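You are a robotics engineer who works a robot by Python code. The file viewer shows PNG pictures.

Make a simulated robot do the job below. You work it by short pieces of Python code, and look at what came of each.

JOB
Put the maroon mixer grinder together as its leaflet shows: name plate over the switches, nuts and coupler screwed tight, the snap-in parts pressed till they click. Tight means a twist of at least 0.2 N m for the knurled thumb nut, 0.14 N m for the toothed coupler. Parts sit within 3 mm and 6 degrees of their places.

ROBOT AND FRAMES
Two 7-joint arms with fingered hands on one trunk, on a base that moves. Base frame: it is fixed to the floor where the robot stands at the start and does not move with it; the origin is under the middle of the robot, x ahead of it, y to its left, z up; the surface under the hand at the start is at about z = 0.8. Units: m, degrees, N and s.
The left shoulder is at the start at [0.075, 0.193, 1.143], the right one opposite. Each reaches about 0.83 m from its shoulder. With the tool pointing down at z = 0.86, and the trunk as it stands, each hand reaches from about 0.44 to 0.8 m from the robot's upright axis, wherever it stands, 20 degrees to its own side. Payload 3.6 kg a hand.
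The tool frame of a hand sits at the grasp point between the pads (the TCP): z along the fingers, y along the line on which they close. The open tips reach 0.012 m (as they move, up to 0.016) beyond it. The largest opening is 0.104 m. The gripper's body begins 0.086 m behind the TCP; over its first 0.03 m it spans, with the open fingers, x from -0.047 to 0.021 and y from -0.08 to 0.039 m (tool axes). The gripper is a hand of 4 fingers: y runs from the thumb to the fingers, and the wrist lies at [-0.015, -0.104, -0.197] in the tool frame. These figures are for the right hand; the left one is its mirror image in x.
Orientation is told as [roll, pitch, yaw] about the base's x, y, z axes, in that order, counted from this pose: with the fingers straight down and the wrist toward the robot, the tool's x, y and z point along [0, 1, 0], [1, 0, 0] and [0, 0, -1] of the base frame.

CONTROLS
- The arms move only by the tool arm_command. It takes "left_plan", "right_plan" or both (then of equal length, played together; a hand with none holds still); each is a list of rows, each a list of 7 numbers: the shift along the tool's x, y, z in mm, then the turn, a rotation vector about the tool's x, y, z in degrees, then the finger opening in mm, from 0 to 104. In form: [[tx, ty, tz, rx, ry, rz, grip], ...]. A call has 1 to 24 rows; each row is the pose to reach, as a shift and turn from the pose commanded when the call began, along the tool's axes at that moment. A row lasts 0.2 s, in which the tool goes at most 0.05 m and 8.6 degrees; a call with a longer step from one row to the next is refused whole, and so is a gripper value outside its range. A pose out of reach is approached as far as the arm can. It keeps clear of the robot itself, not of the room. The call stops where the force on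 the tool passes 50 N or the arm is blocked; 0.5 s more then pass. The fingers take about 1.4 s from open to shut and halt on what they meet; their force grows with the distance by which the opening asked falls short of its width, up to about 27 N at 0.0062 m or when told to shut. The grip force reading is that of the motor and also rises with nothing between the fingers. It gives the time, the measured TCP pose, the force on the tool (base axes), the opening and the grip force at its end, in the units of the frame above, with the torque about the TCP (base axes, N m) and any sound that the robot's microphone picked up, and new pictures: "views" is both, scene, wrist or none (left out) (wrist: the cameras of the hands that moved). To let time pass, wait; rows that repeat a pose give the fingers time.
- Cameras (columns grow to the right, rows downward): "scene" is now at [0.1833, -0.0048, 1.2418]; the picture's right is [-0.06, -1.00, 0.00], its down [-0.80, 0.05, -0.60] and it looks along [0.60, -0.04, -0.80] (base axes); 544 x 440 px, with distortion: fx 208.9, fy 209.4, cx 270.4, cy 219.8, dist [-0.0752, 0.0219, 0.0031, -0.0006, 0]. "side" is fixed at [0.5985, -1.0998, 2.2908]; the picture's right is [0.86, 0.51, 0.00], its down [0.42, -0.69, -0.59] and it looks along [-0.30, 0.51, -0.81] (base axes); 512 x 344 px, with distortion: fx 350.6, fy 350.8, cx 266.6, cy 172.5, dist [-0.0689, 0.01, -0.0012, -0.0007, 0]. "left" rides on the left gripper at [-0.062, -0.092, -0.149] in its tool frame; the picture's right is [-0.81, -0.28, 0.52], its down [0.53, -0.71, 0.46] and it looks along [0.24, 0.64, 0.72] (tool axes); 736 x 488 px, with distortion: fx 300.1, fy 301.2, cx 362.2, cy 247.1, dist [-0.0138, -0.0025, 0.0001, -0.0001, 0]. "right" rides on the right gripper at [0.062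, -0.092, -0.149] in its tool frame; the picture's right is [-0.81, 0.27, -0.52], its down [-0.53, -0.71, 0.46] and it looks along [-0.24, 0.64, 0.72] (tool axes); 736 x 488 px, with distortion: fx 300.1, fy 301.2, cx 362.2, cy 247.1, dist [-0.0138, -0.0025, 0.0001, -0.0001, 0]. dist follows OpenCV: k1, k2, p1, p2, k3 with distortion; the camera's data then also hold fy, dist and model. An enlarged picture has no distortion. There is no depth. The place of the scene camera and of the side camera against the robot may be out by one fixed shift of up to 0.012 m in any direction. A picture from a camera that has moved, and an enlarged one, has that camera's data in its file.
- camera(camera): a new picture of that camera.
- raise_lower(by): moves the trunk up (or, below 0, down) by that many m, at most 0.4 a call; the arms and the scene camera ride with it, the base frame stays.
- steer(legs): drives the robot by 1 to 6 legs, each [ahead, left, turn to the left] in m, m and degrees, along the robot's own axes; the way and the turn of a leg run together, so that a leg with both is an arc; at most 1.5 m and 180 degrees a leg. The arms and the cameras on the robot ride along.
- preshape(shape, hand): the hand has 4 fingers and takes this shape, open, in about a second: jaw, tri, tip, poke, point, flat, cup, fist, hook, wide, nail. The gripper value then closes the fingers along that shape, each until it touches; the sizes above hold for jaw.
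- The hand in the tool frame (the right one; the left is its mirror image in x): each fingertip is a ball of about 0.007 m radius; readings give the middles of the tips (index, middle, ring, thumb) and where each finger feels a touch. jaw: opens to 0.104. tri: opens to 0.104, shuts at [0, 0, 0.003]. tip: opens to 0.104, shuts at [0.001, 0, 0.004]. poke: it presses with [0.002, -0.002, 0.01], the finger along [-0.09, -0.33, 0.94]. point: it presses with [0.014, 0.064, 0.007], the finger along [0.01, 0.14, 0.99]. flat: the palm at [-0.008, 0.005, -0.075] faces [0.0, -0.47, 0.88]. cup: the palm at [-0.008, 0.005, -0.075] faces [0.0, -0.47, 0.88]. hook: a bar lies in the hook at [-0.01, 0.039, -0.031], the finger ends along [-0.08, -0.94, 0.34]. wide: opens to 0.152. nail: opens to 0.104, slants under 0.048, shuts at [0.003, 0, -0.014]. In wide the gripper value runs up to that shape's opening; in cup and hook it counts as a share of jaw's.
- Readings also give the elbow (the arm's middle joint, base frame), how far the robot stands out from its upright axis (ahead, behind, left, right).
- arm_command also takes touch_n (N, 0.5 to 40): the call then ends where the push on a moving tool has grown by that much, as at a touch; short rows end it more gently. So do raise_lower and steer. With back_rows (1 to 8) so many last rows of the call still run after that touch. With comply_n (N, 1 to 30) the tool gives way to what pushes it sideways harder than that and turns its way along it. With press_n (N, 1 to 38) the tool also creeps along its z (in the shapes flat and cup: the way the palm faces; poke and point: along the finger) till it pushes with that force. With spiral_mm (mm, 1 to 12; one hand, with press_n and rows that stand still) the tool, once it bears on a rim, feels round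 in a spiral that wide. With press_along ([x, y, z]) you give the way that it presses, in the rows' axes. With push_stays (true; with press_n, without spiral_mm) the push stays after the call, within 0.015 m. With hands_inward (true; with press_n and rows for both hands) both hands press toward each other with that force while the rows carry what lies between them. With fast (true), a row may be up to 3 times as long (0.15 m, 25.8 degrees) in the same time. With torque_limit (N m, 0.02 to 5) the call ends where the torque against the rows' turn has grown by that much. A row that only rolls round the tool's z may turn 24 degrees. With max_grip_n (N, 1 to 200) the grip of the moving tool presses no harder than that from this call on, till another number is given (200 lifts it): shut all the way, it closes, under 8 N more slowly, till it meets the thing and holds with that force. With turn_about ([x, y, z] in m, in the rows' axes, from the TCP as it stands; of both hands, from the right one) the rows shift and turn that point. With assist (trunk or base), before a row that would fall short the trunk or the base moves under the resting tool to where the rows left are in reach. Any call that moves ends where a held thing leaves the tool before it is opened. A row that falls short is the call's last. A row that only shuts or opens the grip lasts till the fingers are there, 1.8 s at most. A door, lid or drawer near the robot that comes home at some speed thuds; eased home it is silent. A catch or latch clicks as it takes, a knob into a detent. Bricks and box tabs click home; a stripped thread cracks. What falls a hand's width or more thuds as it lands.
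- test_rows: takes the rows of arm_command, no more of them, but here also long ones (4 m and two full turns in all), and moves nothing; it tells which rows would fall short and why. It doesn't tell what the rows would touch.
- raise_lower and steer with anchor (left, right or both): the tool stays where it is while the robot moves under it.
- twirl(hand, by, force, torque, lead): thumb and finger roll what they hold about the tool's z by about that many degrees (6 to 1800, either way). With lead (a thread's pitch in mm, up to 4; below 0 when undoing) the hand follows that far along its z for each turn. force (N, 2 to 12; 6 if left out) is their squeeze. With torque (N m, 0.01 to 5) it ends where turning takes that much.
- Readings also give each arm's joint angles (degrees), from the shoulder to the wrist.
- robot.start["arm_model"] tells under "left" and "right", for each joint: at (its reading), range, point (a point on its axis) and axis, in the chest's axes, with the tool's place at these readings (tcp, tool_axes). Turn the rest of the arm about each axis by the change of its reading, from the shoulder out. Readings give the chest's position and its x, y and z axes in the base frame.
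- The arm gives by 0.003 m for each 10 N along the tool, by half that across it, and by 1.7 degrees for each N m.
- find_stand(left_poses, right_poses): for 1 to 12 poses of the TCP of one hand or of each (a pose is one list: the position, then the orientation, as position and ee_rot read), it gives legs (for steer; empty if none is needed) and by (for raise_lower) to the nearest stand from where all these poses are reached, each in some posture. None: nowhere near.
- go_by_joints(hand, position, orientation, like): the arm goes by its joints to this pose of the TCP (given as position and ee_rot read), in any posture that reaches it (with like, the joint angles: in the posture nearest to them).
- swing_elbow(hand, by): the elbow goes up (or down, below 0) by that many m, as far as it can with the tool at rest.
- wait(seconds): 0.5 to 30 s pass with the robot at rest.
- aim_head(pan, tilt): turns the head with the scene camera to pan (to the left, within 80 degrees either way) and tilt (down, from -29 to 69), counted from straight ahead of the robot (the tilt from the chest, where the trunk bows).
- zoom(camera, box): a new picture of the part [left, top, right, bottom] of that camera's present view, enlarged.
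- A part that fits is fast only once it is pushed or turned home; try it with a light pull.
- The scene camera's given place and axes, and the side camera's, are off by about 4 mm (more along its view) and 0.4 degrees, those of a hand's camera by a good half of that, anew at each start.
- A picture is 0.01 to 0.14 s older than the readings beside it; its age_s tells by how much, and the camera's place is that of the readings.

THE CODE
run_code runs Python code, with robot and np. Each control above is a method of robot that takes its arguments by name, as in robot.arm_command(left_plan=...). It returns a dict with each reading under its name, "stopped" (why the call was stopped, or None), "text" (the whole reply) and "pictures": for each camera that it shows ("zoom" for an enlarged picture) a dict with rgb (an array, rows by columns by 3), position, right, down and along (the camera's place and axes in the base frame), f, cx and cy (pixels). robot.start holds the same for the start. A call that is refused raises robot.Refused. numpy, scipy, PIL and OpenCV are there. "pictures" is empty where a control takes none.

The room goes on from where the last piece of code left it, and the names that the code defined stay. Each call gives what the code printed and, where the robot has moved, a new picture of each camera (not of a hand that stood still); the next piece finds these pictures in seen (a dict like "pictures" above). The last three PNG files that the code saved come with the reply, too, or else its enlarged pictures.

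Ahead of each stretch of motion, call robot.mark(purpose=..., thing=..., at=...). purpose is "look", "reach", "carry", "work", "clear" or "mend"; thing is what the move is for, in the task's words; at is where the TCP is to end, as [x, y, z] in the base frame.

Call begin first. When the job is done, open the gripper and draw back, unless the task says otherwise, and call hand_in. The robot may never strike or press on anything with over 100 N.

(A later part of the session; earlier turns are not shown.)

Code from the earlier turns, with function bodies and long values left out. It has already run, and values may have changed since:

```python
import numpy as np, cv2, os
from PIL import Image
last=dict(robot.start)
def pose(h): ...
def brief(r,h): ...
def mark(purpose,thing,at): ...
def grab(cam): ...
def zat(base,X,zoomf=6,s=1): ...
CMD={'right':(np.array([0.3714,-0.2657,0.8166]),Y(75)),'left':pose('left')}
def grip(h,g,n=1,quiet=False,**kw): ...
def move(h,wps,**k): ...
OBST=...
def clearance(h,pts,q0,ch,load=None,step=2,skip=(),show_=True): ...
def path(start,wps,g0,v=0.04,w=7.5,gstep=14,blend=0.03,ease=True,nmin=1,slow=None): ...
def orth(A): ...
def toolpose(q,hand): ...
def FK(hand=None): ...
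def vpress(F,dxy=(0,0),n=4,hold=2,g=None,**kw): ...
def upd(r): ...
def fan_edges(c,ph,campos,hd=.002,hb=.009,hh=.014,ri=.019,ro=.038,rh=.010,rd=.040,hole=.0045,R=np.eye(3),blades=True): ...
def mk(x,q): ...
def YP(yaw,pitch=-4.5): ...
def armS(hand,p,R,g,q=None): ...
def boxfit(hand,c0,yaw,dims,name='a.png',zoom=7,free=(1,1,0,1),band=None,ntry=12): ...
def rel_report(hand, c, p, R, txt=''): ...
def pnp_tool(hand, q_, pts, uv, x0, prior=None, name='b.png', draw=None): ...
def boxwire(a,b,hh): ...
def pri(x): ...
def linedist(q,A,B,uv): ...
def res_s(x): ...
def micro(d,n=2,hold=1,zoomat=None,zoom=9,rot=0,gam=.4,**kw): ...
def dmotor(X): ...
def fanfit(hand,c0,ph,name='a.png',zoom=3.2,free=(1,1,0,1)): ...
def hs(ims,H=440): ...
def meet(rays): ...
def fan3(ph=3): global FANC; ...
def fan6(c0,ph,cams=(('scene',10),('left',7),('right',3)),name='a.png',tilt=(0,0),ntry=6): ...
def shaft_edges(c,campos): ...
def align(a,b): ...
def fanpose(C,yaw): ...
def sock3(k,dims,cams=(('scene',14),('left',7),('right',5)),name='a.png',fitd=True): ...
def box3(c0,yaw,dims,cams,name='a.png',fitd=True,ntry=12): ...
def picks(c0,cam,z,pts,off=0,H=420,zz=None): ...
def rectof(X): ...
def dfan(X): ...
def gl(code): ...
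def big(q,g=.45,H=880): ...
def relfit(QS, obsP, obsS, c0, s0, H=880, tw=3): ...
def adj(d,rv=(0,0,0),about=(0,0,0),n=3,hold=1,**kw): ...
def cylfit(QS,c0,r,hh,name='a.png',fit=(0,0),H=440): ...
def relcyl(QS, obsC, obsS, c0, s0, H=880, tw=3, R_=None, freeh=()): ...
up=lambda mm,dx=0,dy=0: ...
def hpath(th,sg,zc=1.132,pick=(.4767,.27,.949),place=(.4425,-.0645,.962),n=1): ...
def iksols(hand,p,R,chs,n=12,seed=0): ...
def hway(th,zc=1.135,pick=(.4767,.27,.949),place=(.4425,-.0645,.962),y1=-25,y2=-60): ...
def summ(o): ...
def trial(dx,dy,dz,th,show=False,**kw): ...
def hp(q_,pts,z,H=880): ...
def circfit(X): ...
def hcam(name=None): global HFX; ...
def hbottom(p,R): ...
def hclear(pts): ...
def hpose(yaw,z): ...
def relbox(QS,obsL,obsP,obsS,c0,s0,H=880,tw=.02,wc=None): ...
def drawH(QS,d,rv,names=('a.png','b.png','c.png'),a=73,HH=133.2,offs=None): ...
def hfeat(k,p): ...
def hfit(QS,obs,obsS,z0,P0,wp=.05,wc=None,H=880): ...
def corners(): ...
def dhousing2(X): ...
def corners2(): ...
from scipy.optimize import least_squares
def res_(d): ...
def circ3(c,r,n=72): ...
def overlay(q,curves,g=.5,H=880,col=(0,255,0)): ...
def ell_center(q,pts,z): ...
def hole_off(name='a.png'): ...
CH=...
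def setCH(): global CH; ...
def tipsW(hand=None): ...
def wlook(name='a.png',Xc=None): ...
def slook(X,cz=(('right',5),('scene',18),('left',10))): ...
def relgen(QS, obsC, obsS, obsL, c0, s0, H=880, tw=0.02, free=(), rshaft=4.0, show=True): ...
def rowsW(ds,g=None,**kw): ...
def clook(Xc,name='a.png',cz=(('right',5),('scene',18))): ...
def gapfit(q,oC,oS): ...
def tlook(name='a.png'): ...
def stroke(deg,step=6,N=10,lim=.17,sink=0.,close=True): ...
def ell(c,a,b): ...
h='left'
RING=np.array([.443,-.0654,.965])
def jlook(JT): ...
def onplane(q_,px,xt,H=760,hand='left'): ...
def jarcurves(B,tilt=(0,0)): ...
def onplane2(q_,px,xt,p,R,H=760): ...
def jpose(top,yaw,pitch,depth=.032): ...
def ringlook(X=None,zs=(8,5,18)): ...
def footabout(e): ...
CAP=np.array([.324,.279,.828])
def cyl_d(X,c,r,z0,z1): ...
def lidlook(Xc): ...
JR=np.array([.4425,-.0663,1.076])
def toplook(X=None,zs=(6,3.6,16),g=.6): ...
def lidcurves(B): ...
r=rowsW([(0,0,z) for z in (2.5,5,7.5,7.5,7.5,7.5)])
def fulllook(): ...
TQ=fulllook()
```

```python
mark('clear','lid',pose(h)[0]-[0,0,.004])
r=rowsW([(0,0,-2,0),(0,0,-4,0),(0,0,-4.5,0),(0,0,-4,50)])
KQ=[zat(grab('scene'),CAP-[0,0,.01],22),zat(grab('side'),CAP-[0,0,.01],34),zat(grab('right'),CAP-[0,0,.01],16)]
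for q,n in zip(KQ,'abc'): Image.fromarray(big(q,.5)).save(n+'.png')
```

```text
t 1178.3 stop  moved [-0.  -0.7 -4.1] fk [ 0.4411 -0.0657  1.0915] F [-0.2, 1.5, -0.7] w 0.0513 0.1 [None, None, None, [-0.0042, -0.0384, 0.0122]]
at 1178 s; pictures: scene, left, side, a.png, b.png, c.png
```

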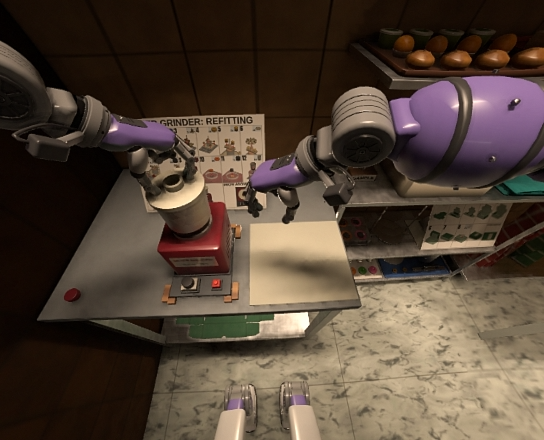

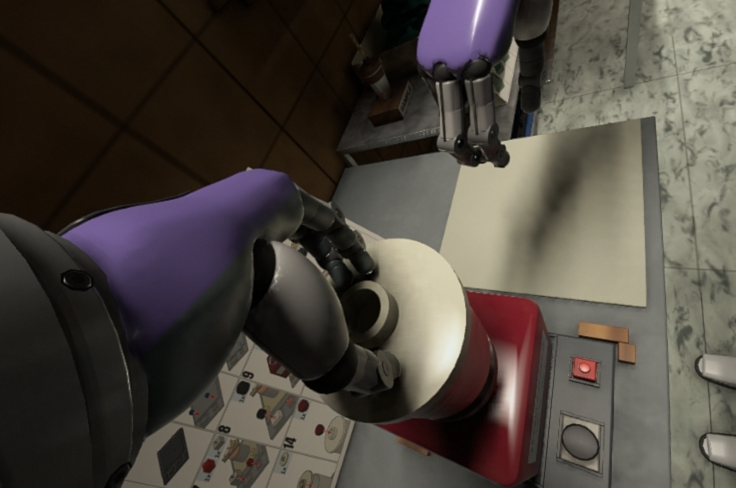

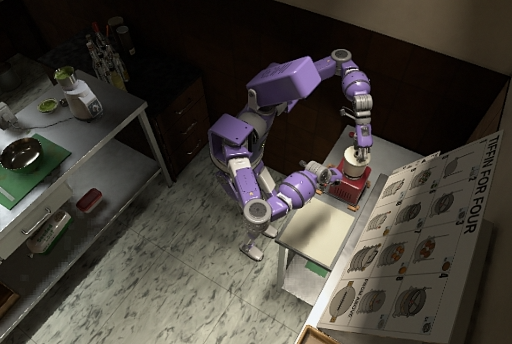

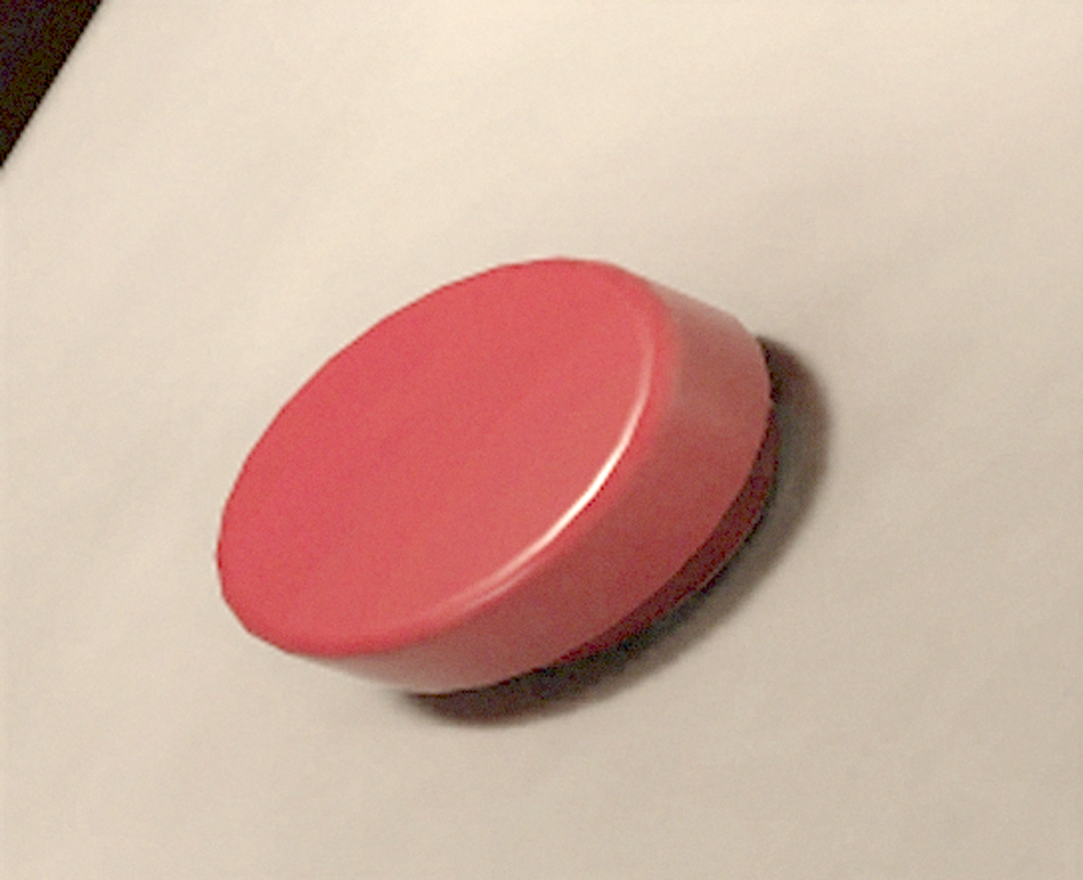

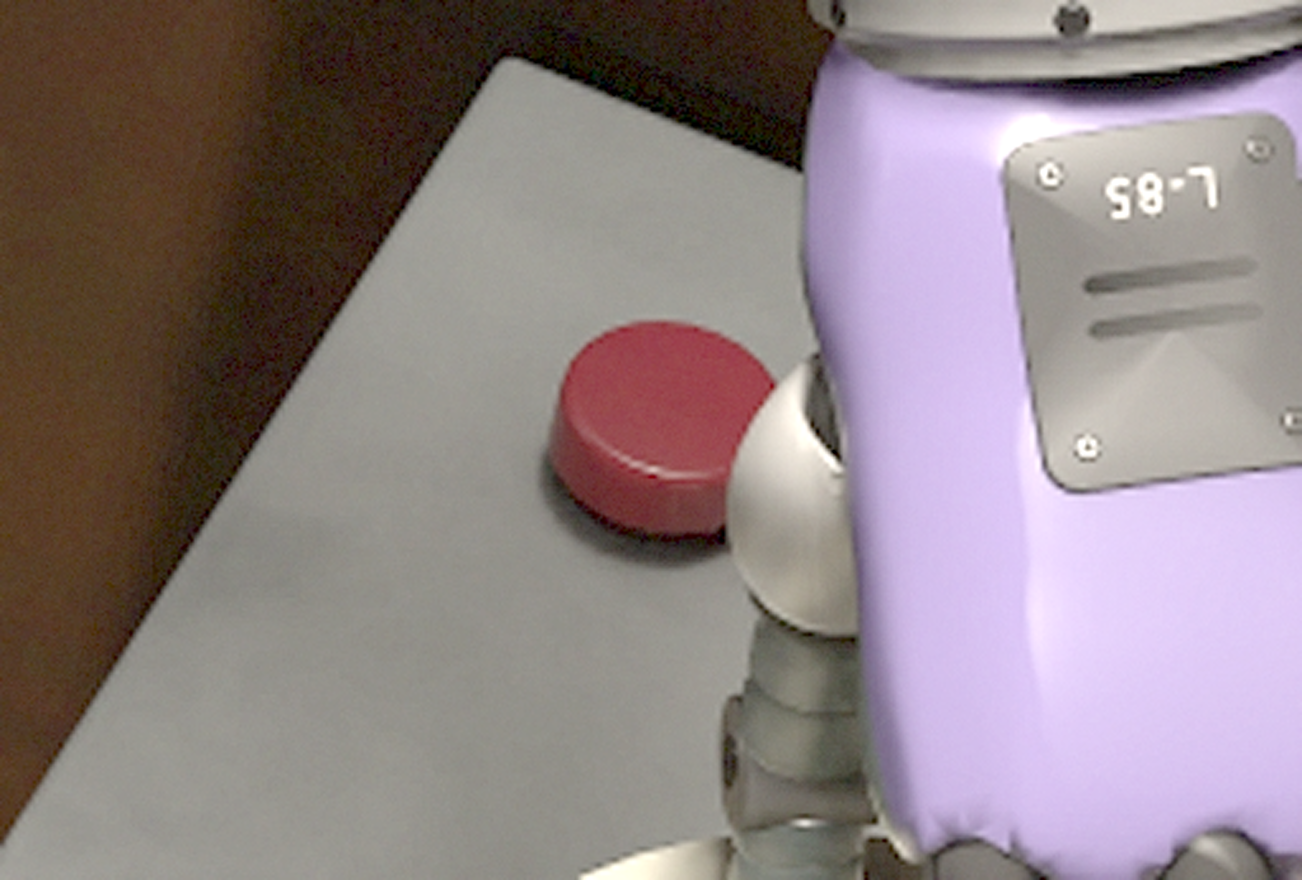

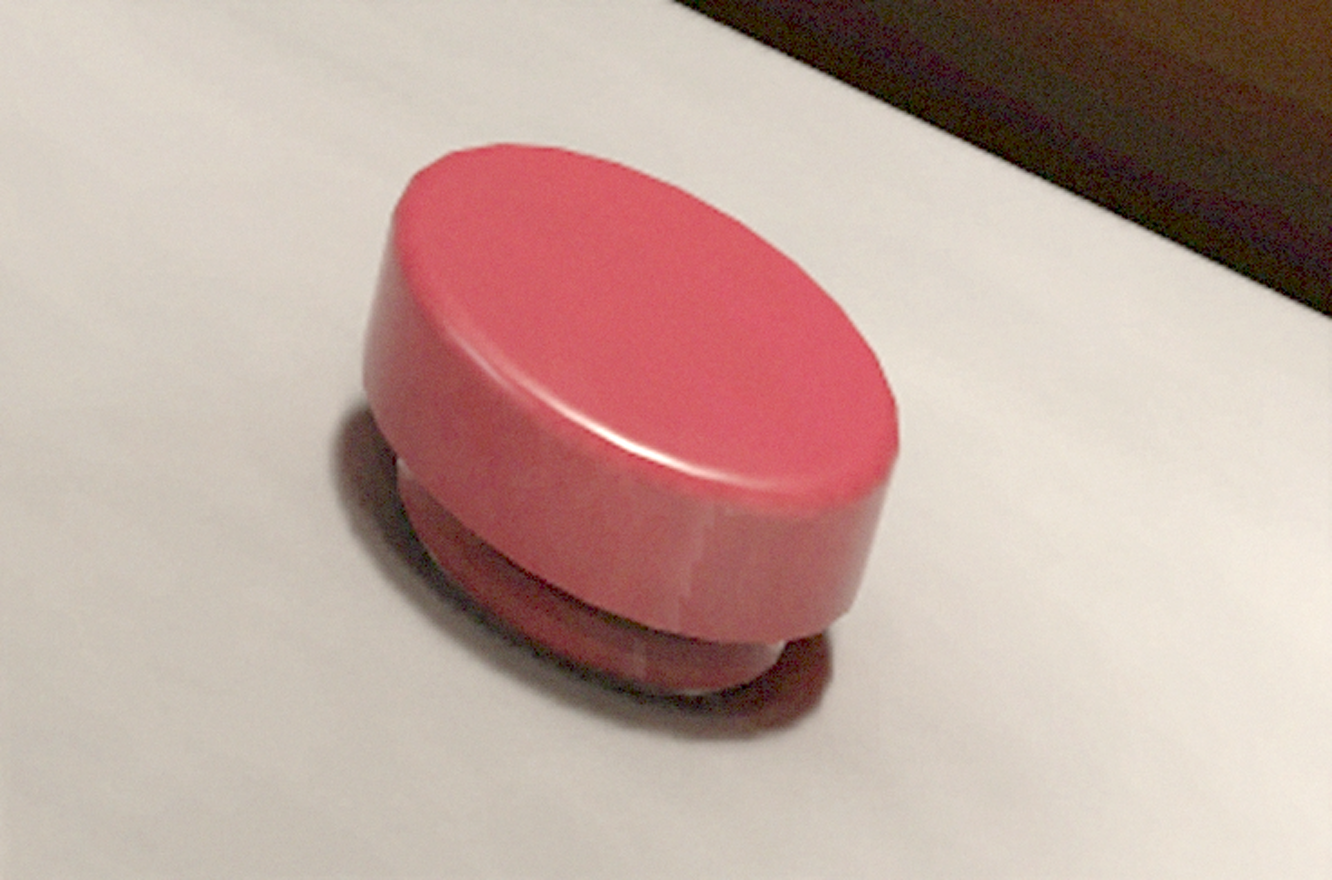

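```python
oK=[[('ht','rt',[(218,550),(245,465),(330,360),(450,285),(555,257),(615,265),(235,612)]),('hb','r',[(420,692),(500,683),(600,635),(690,560),(750,470),(771,395),(755,340)]),(0,'rp',[(776,460),(745,535),(680,605),(600,655)])],
    [('ht','rt',[(562,390),(595,342),(660,320),(730,338),(770,375)]),('hb','r',[(550,445),(575,495),(630,530),(690,536)])],
    [('ht','rt',[(410,185),(450,155),(520,143),(620,165),(740,225),(840,315),(895,405)]),('hb','r',[(364,375),(385,440),(440,505),(530,572),(630,620),(730,641),(810,635),(848,612)]),(0,'rp',[(397,475),(420,545),(480,608),(570,662),(660,692),(730,688),(775,660)])]]
KB=np.array([.324,.279,.8045])
e,tl=relgen(KQ,oK,[[],[],[]],None,KB,KB,tw=1,free=dict(ht=21,hb=9,r=17,rt=16.5,rp=13.3))
for q,o_ in zip(KQ,oK): print(circfit(hp(q,o_[0][2],.8255)),circfit(hp(q,o_[1][2],.8135)))
CMD[h]=(.5*FK()+.5*pose(h)[0],pose(h)[1]); c0,R0_=CMD[h]; q0=np.array(last['left_joint angles']); OBST['jar']=lambda X: min(cyl_d(X,JR,.058,.952,1.081),cyl_d(X,JR,.019,.952,1.096))
for yk in (20,35,50):
    Rk=YP(yk,-2); Pk=np.array([.324,.279,.823])
    wps=[(c0+[0,0,.04],R0_,52),(np.array([.42,.10,1.12]),YP(-15,-2),52),(Pk+[.012,-.02,.11],Rk,52),(Pk+[0,0,.03],Rk,52),(Pk,Rk,46)]
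    print(yk); pts=path(CMD[h],wps,50,blend=.04); o=clearance(h,pts[1:],q0,CH,step=4)
```

```text
part - seat (mm) [ 0.08  1.08 -2.62] tilt [0.1 0.1] cam off [-7.7  1.4  1.7 -3.4 -2.7 -7.5] {'ht': 18.45, 'hb': 7.44, 'r': 17.0, 'rt': 16.73, 'rp': 13.06} rms 0.18
(array([0.3217, 0.2797]), 0.0165) (array([0.3218, 0.2807]), 0.0168)
(array([0.3245, 0.2804]), 0.0166) (array([0.3248, 0.281 ]), 0.0169)
(array([0.3208, 0.2802]), 0.0162) (array([0.321 , 0.2813]), 0.0167)
20
0 [ 0.439 -0.046  1.129] [119  70 -91 122  94 -58   6] e0 m22 elb [0.17 0.25 1.29] jar/tip 23
4 [0.421 0.085 1.118] [119  90 -92 126  83 -61  21] e0 m18 elb [0.07 0.28 1.27] wall/elbow 30
8 [0.375 0.185 1.02 ] [ 111  105 -103  127   62  -49   35] e0 m17 elb [-0.01  0.27  1.25] wall/elbow 33
12 [0.331 0.267 0.901] [ 110  107 -125  116   34  -33   61] e0 m22 elb [-0.03  0.27  1.24] wall/elbow 36
15 [0.324 0.279 0.823] [ 115   96 -147  104    4  -23   96] e0 m0 elb [0.03 0.28 1.24] wall/elbow 30
  min: wall/elbow@5 28, back/ringf@0 378, leaf/pip@15 263, housing/tip@2 150, jar/tip@0 23, table/pip@15 44, trunk/@0 179 | margin 0 err 0.1
35
0 [ 0.438 -0.046  1.129] [119  70 -91 122  94 -58   6] e0 m22 elb [0.17 0.25 1.29] jar/tip 23
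4 [0.42  0.087 1.117] [119  90 -92 126  82 -61  21] e0 m18 elb [0.07 0.28 1.27] wall/elbow 29
8 [0.375 0.185 1.02 ] [ 111  104 -103  130   54  -54   49] e0 m14 elb [-0.01  0.28  1.25] wall/elbow 32
12 [0.331 0.266 0.902] [ 107  104 -124  119   25  -46   84] e0 m23 elb [-0.01  0.28  1.25] wall/elbow 33
15 [0.324 0.279 0.823] [ 107   92 -141  108    6  -38  110] e0 m6 elb [0.05 0.28 1.24] wall/elbow 29
  min: wall/elbow@5 28, back/ringf@0 378, leaf/pip@15 270, housing/tip@2 150, jar/tip@0 23, table/pip@15 44, trunk/@0 179 | margin 6 err 0.1
50
0 [ 0.438 -0.045  1.129] [119  70 -91 122  94 -58   6] e0 m22 elb [0.17 0.25 1.29] jar/tip 23
4 [0.42  0.088 1.117] [119  90 -92 126  82 -61  21] e0 m18 elb [0.07 0.28 1.27] wall/elbow 29
8 [0.385 0.166 1.042] [ 113  101 -100  132   56  -59   52] e0 m12 elb [0.01 0.28 1.25] wall/elbow 30
12 [0.347 0.238 0.958] [ 107  102 -114  128   33  -63   86] e0 m16 elb [0.   0.28 1.25] wall/elbow 31
16 [0.324 0.279 0.837] [ 100   91 -131  112   15  -51  116] e0 m16 elb [0.06 0.28 1.24] wall/elbow 29
17 [0.324 0.279 0.823] [  98   88 -133  109   13  -50  121] e0 m14 elb [0.07 0.28 1.24] wall/elbow 30
  min: wall/elbow@5 28, back/ringf@0 378, leaf/tip@9 272, housing/cam@17 143, jar/tip@0 23, table/pip@17 44, trunk/@0 179 | margin 12 err 0.0
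at 1178 s; pictures: none, as the robot has not moved
```

```python
CAP=np.array([.3232,.2808,.8245]); Rk=YP(45,-2); Pk=np.array([CAP[0],CAP[1],.8232])
mark('reach','cap',Pk)
wps=[(c0+[0,0,.04],R0_,52),(np.array([.425,.10,1.115]),YP(-15,-2),52),(Pk+[.012,-.02,.11],YP(40,-2),52),(Pk+[0,0,.028],Rk,52)]
r=move(h,wps,blend=.04,slow=[.6,1,1,1]); print(r['left_fingertips'],FK())
def caplook(Xc):
    Q=[zat(grab('left'),Xc,4),zat(grab('scene'),Xc,14),zat(grab('right'),Xc,10)]; T=tipsW(); print(np.round(T[[0,1,3]],4))
    for q,n in zip(Q,'abc'): Image.fromarray(overlay(q,[T[[0,1,3]],circ3(Xc,.0167,36),circ3(Xc-[0,0,.011],.017,36)],.55,700)).save(n+'.png')
    return Q
KQ=caplook(CAP)
```

```text
t=1182.5 stop=None pos=[0.3213, 0.279, 0.8528] rot=[0.0, -1.8, 45.2] F=[0.4, 0.3, 1.0] T=[-0.04, 0.05, 0.01] w=0.0517 g=0.0
   q=[97.7, 94.8, -127.1, 113.1, 14.9, -47.7, 109.0] elbow=[0.0366, 0.2789, 1.2488]
   > left joints allow a turn about the tool's z of: [40.0, -110.0]
   meas-cmd [-1.9 -1.8  1.6]
[[-0.0098, 0.0323, 0.0046], [0.0088, 0.033, 0.0039], [0.0245, -0.007, -0.0545], [-0.0002, -0.0337, 0.0026]] [0.3192 0.2796 0.8478]
[[0.3511 0.2951 0.8492]
 [0.3384 0.3087 0.8499]
 [0.2978 0.255  0.8491]]
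at 1182 s; pictures: scene, left, side, a.png, b.png, c.png
```

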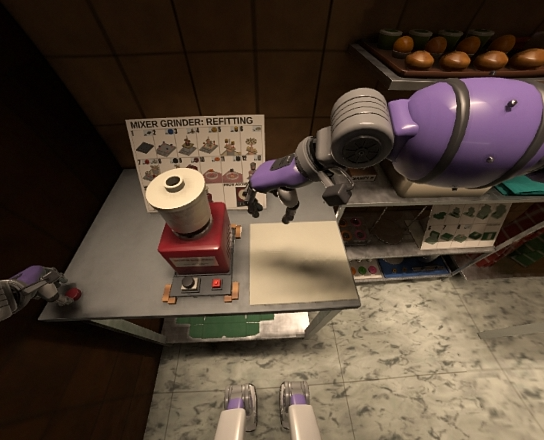

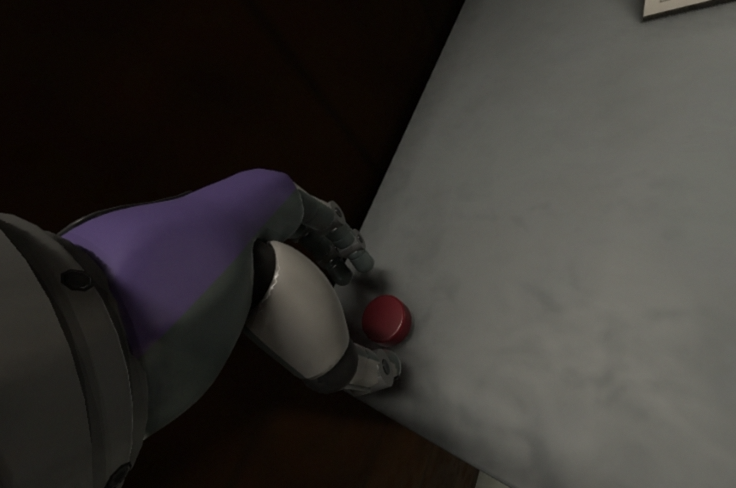

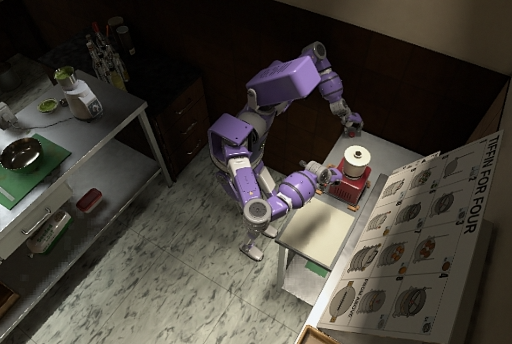

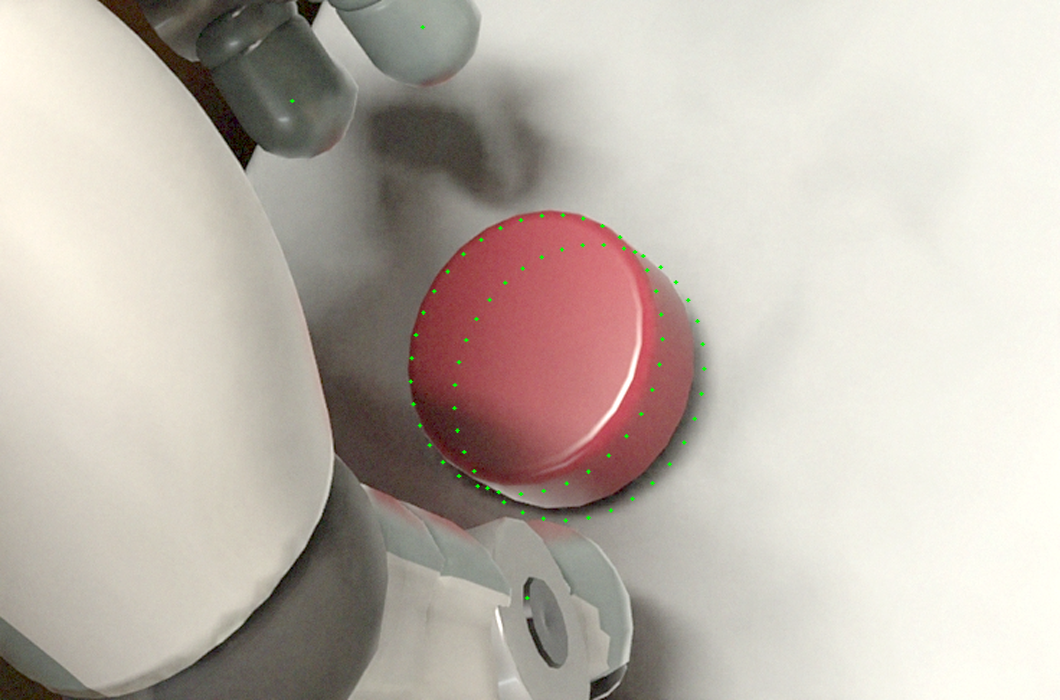

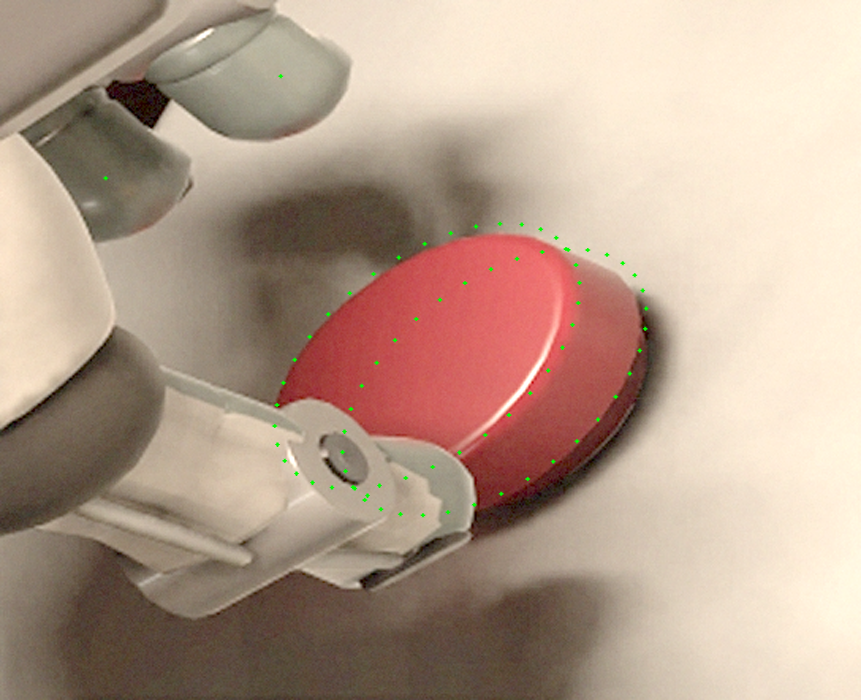

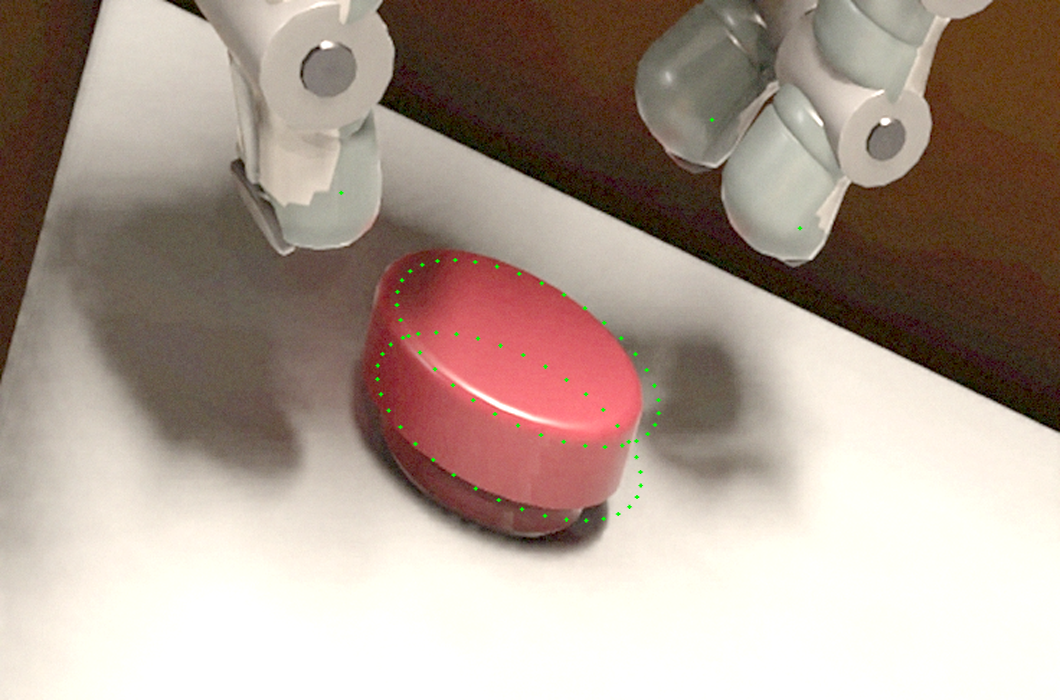

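```python
pp,Rq=toolpose(KQ[0],h)
s_=least_squares(lambda x: np.concatenate([np.linalg.norm(hp(KQ[0],px,z+x[2]/1000,700)[:,:2]-CAP[:2]-x[:2]/1000,axis=1)*1000-rr for px,z,rr in (([(409,360),(430,290),(480,232),(548,210),(600,222),(420,425)],.8235,16.73),([(694,345),(685,405),(650,462),(600,497),(550,508),(680,292)],.8125,17.))]),[0,0,0])
print(np.round(s_.x,2),np.round(s_.fun,2),pp); rel=CAP+s_.x/1000-pp; print(np.round(rel*1000,1))
```

```text
[ 1.37  3.84 -3.19] [-0.03 -0.24  0.03 -0.04  0.08  0.25  0.03 -0.09 -0.17 -0.13  0.18  0.19] [0.3206 0.279  0.8517]
[  4.    5.6 -30.4]
at 1182 s; pictures: none, as the robot has not moved
```

```python
r=rowsW([(1.5,1.5,-7,50),(2.8,2.8,-15,48),(3,3,-23,46),(3,3,-28,45),(3,3,-29,45)])
KQ=caplook(CAP)
```

```text
t 1183.7 stop  moved [  4.3   4.5 -29.7] fk [0.3235 0.284  0.8182] F [0.0, -0.1, 0.4] w 0.0454 0.1 None
[[0.3523 0.2974 0.8196]
 [0.3404 0.3093 0.8196]
 [0.3058 0.2619 0.8189]]
at 1184 s; pictures: scene, left, side, a.png, b.png, c.png
```

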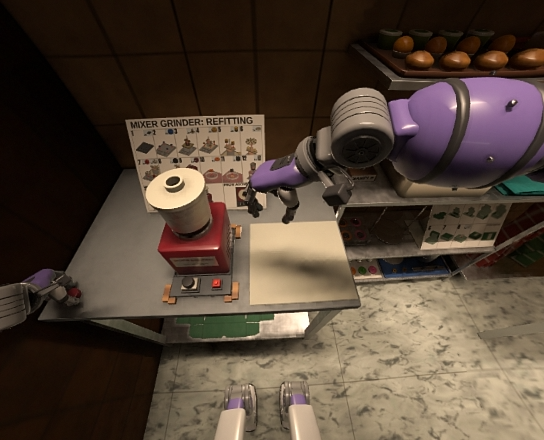

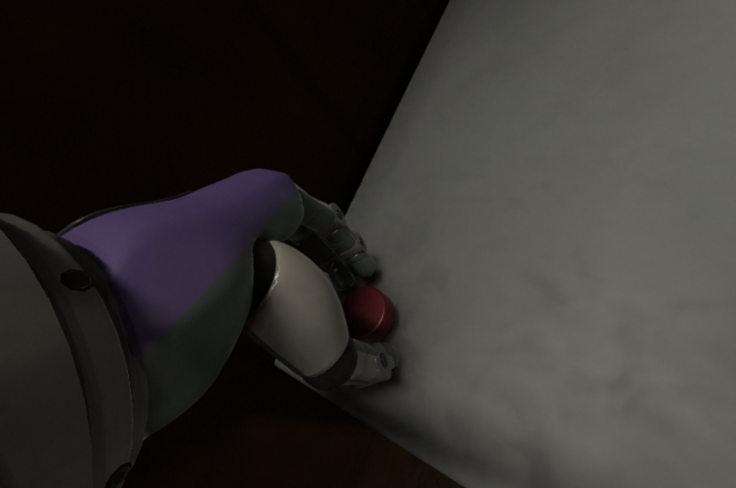

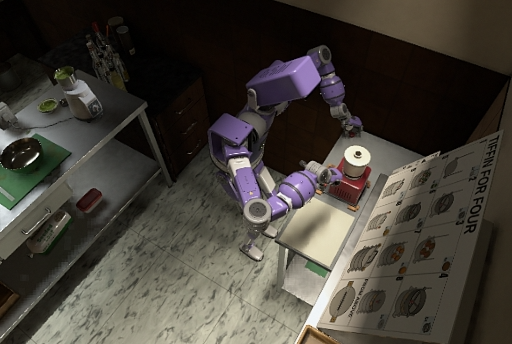

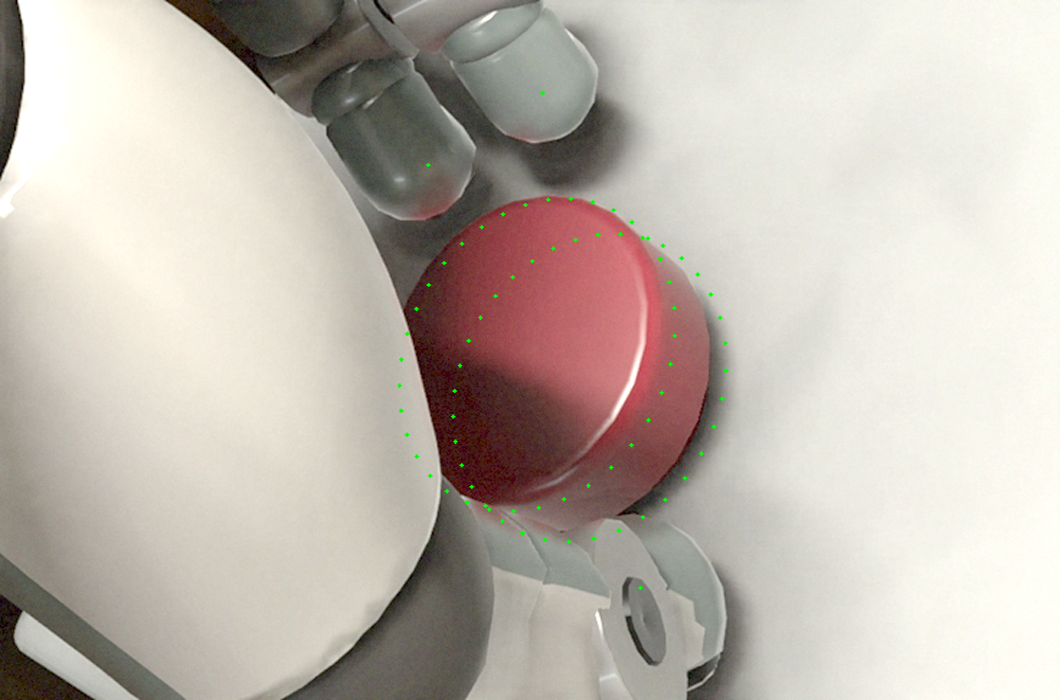

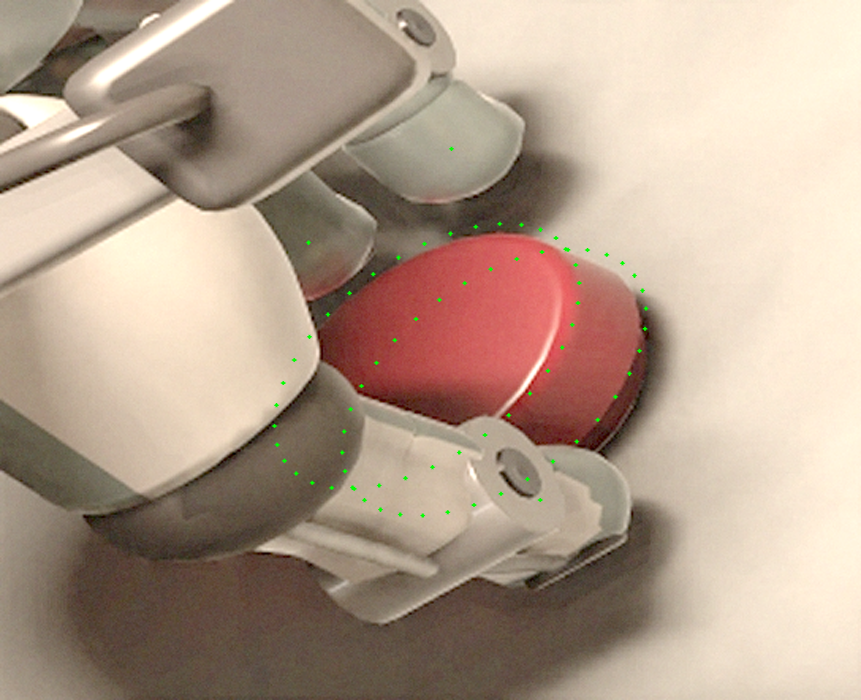

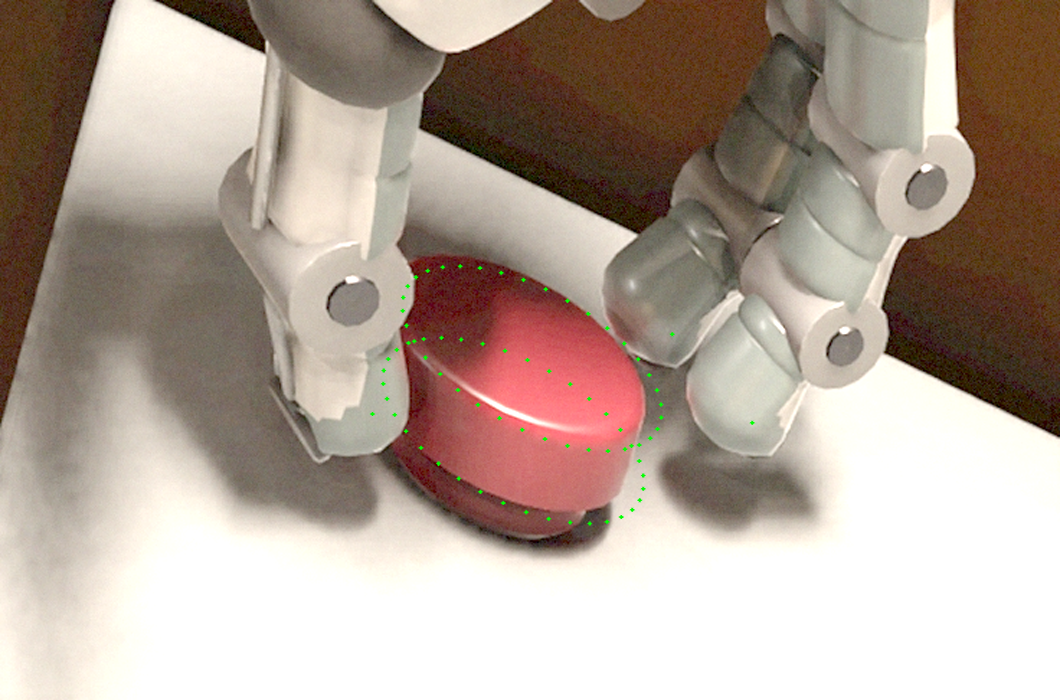

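```python
print(h, pose(h), FK())
```

```text
left (array([0.3262, 0.2829, 0.8225]), array([[-0.7096,  0.7043,  0.0221],
       [ 0.7046,  0.7092,  0.0223],
       [ 0.    ,  0.0314, -0.9995]])) [0.3235 0.284  0.8182]
at 1184 s; pictures: none, as the robot has not moved
```

```python
mark('reach','maroon cap',pose(h)[0])
r=grip(h,0,max_grip_n=8)
CMD[h]=(.5*FK()+.5*pose(h)[0],pose(h)[1])
print(r.get('left_touch'))
Q=caplook(np.array(CAP))
```

```text
t=1185.0 stop=None pos=[0.3261, 0.2829, 0.8227] rot=[0.1, -1.8, 45.2] F=[0.4, -0.1, 0.6] T=[0.0, 0.04, 0.02] w=0.0301 g=3.7
   q=[94.6, 89.1, -129.6, 107.5, 10.5, -45.1, 117.4] elbow=[0.0634, 0.2756, 1.2388]
   > left_touch: [[-0.005, 0.0131, 0.0039], -, -, [0.0008, -0.0191, 0.0032]]
   > left joints allow a turn about the tool's z of: [350.0, -110.0]
   tips [[-0.0082, 0.0162, 0.0052], [0.0092, 0.0215, 0.0035], [0.0245, -0.007, -0.0545], [-0.0003, -0.0255, 0.0025]]
[[-0.005, 0.0131, 0.0039], None, None, [0.0008, -0.0191, 0.0032]]
[[0.3434 0.2887 0.818 ]
 [0.3348 0.3047 0.8199]
 [0.3084 0.2647 0.8194]]
at 1185 s; pictures: scene, left, side, a.png, b.png, c.png
```

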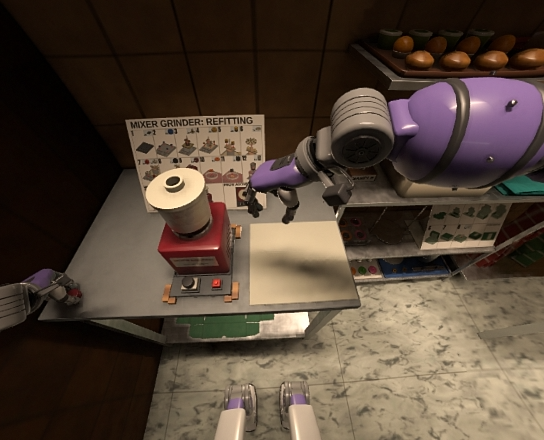

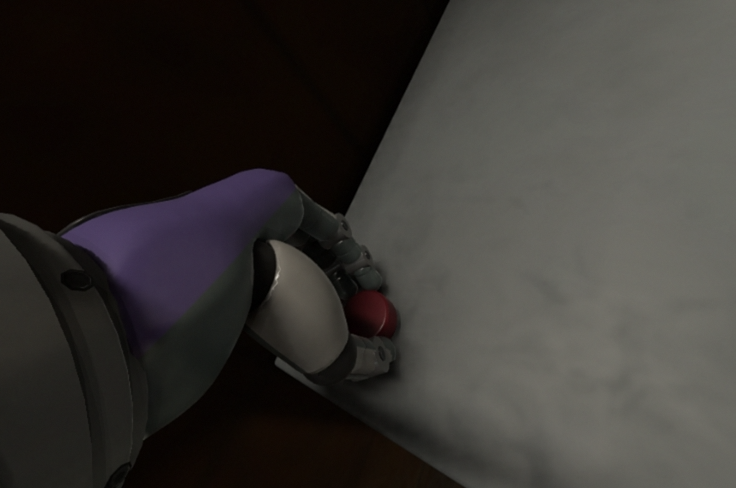

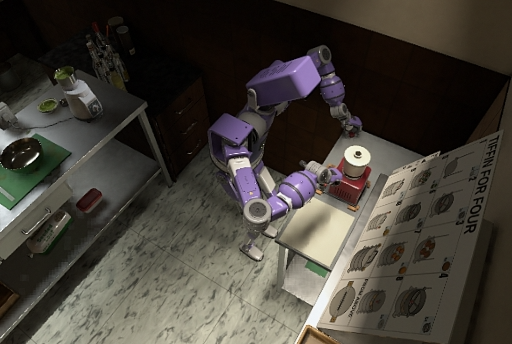

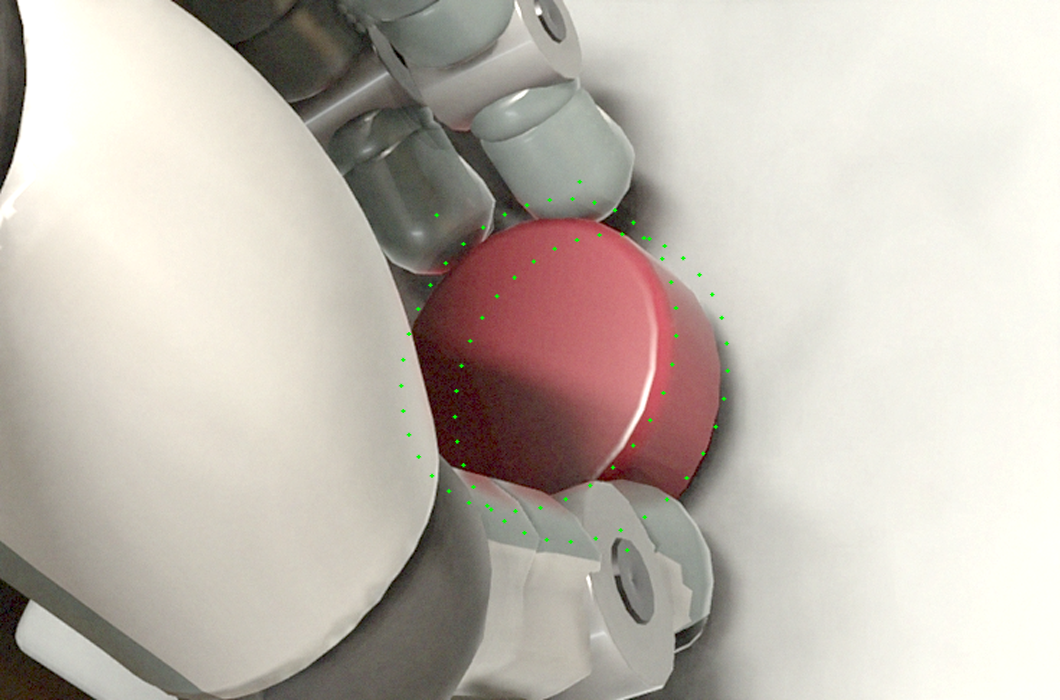

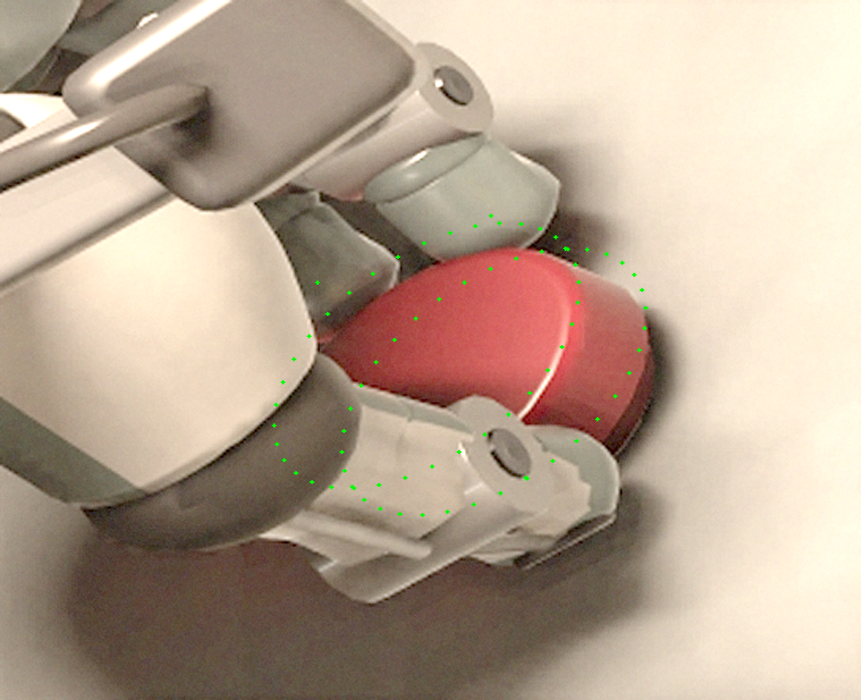

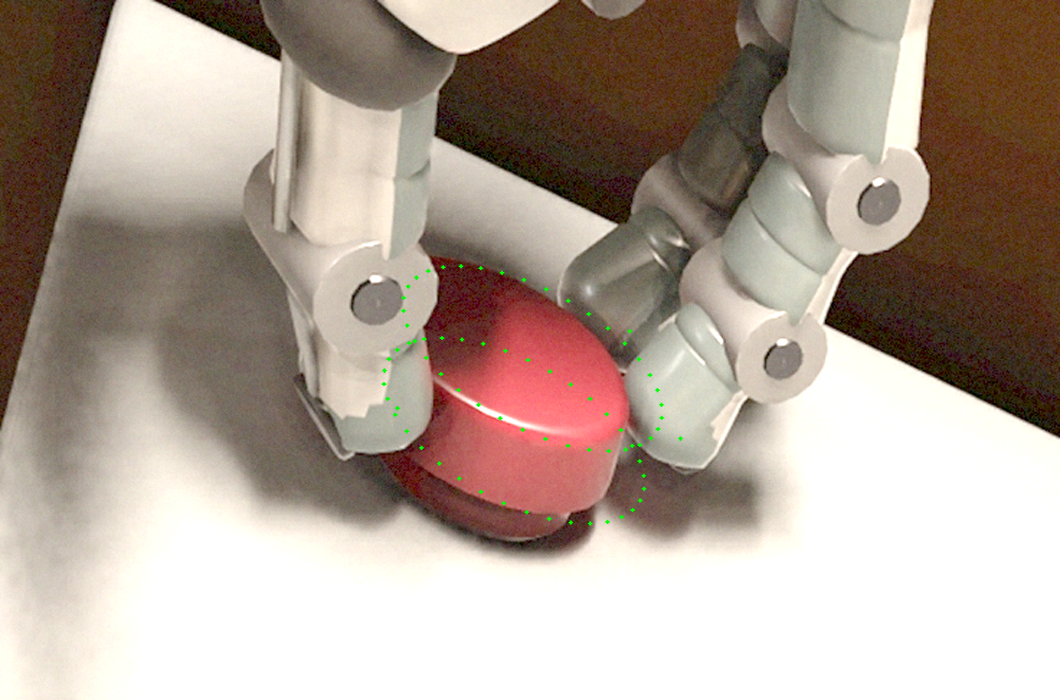

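```python
r=upd(robot.wait(seconds=0.5)); brief(r,h); print(r['left_fingertips'], r['left_touch'])
```

```text
t=1185.5 stop=None pos=[0.326, 0.2829, 0.8225] rot=[0.1, -1.8, 45.2] F=[0.5, -0.2, 0.3] T=[0.02, 0.0, -0.01] w=0.0298 g=5.3
   q=[94.6, 89.1, -129.7, 107.4, 10.5, -45.1, 117.5] elbow=[0.0634, 0.2756, 1.2388]
   > left_touch: [[-0.005, 0.0127, 0.0029], [0.0071, 0.0148, 0.0021], -, [0.0012, -0.0186, 0.0033]]
[[-0.0088, 0.0177, 0.0039], [0.0094, 0.0195, 0.004], [0.0245, -0.0075, -0.06], [-0.0004, -0.0242, 0.0026]] [[-0.005, 0.0127, 0.0029], [0.0071, 0.0148, 0.0021], None, [0.0012, -0.0186, 0.0033]]
at 1186 s; pictures: scene, side
```

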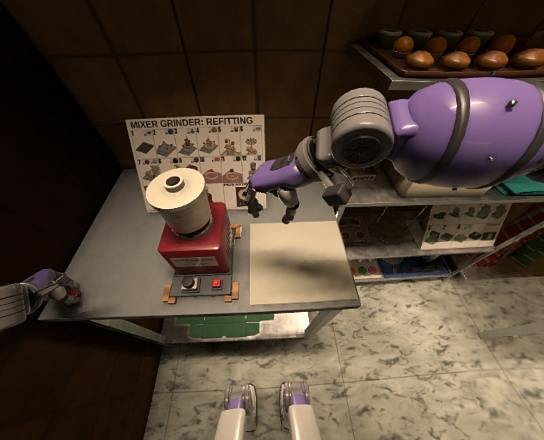

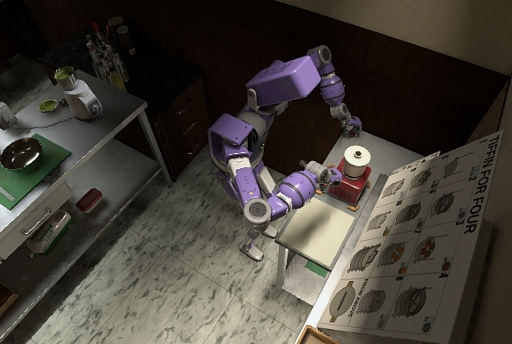

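```python
CMD[h]=(.5*FK()+.5*pose(h)[0],pose(h)[1])
p0=CMD[h][0]; R_0=CMD[h][1]
Rh=YP(-50,-2)
offc=np.array([.00375,-.0018,0]); offl=np.array([.0035,-.0007,0])
Ph=np.array([.441,-.0655,1.124])+Rh@(offl-offc); print(Ph)
W1=[(p0+[0,0,.025],R_0,0)]
W2=[(np.array([.336,.26,.93]),YP(40,-2),0),(np.array([.42,.10,1.135]),YP(-15,-2),0),(Ph+[0,.03,.018],YP(-46,-2),0),(Ph,Rh,0)]
pts=path(CMD[h],W1+W2,0,v=.03,blend=.03)
print(len(pts))
q0=np.array(last['left_joints']) if 'left_joints' in last else None
print([k for k in last.keys()])
```

```text
[ 0.4415 -0.0665  1.124 ]
21
['stopped', 'text', 'time_s', 'left_position', 'left_ee_rot', 'left_wrist_force', 'left_ft_torque', 'left_width', 'left_grip_force', 'left_shape', 'left_fingertips', 'left_joint angles', 'left_elbow', 'right_position', 'right_ee_rot', 'right_wrist_force', 'right_ft_torque', 'right_width', 'right_grip_force', 'right_shape', 'right_fingertips', 'right_joint angles', 'right_elbow', 'trunk travel left (down, up)', 'robot x, y, heading', 'stands out', 'chest position', 'chest axes', 'head pan, tilt', 'pictures', 'arm_model', "right joints allow a turn about the tool's z of", 'left_mean force', 'right_mean force', 'right_touch', 'stopped in row 4 (right hand)', 'stopped in row 3 (right hand)', 'the right tool went since the first touch', 'stopped in row 2 (right hand)', 'stopped in row 5 (right hand)', "left joints allow a turn about the tool's z of", 'left_touch', 'heard', 'stopped in leg 1', 'fingers rolled', 'strokes', 'stopped in row 1 (right hand)', 'stopped in row 10 (right hand)', 'stopped in row 6 (right hand)', 'stopped in row 6 (left hand)', 'stopped in row 4 (left hand)', 'stopped in row 7 (right hand)', 'stopped in row 3 (left hand)', 'stopped in row 8 (left hand)', 'stopped in row 7 (left hand)']
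at 1186 s; pictures: none, as the robot has not moved
```

```python
o=clearance(h,pts,np.array(last['left_joint angles']),CH,load=[((.00375,-.0018,.008),.02)],step=2)
```

```text
0 [0.325 0.284 0.836] [  97   92 -128  110   13  -46  112] e0 m19 elb [0.05 0.28 1.24] wall/elbow 29
2 [0.331 0.271 0.891] [ 100  100 -121  118   22  -50   96] e0 m26 elb [0.01 0.28 1.25] wall/elbow 30
4 [0.341 0.25  0.942] [ 102  104 -113  125   32  -54   83] e0 m19 elb [-0.01  0.28  1.26] wall/elbow 32
6 [0.358 0.217 0.985] [ 104  105 -105  129   42  -54   67] e0 m15 elb [-0.01  0.28  1.26] wall/elbow 33
8 [0.376 0.184 1.028] [106 104 -97 131  54 -55  52] e0 m13 elb [-0.    0.28  1.26] wall/elbow 32
10 [0.394 0.15  1.07 ] [109 100 -91 130  67 -58  39] e0 m14 elb [0.02 0.28 1.26] wall/elbow 29
12 [0.411 0.117 1.113] [112  94 -85 127  79 -62  27] e0 m17 elb [0.05 0.28 1.27] wall/elbow 28
14 [0.424 0.072 1.136] [114  87 -83 124  86 -64  18] e0 m20 elb [0.09 0.28 1.27] wall/elbow 31
16 [0.433 0.016 1.139] [114  79 -83 123  91 -62  12] e0 m21 elb [0.13 0.27 1.28] jar/load 38
18 [ 0.441 -0.037  1.139] [113  71 -83 120  95 -61   4] e0 m24 elb [0.17 0.25 1.28] jar/load 17
20 [ 0.442 -0.067  1.124] [112  67 -84 121  93 -59   5] e0 m23 elb [0.19 0.24 1.28] jar/load -0
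  min: wall/elbow@12 28, back/ringf@19 374, leaf/tip@20 273, housing/load@20 130, jar/load@20 -0, table/pip@0 57, trunk/@20 181 | margin 13 err 0.0
at 1186 s; pictures: none, as the robot has not moved
```

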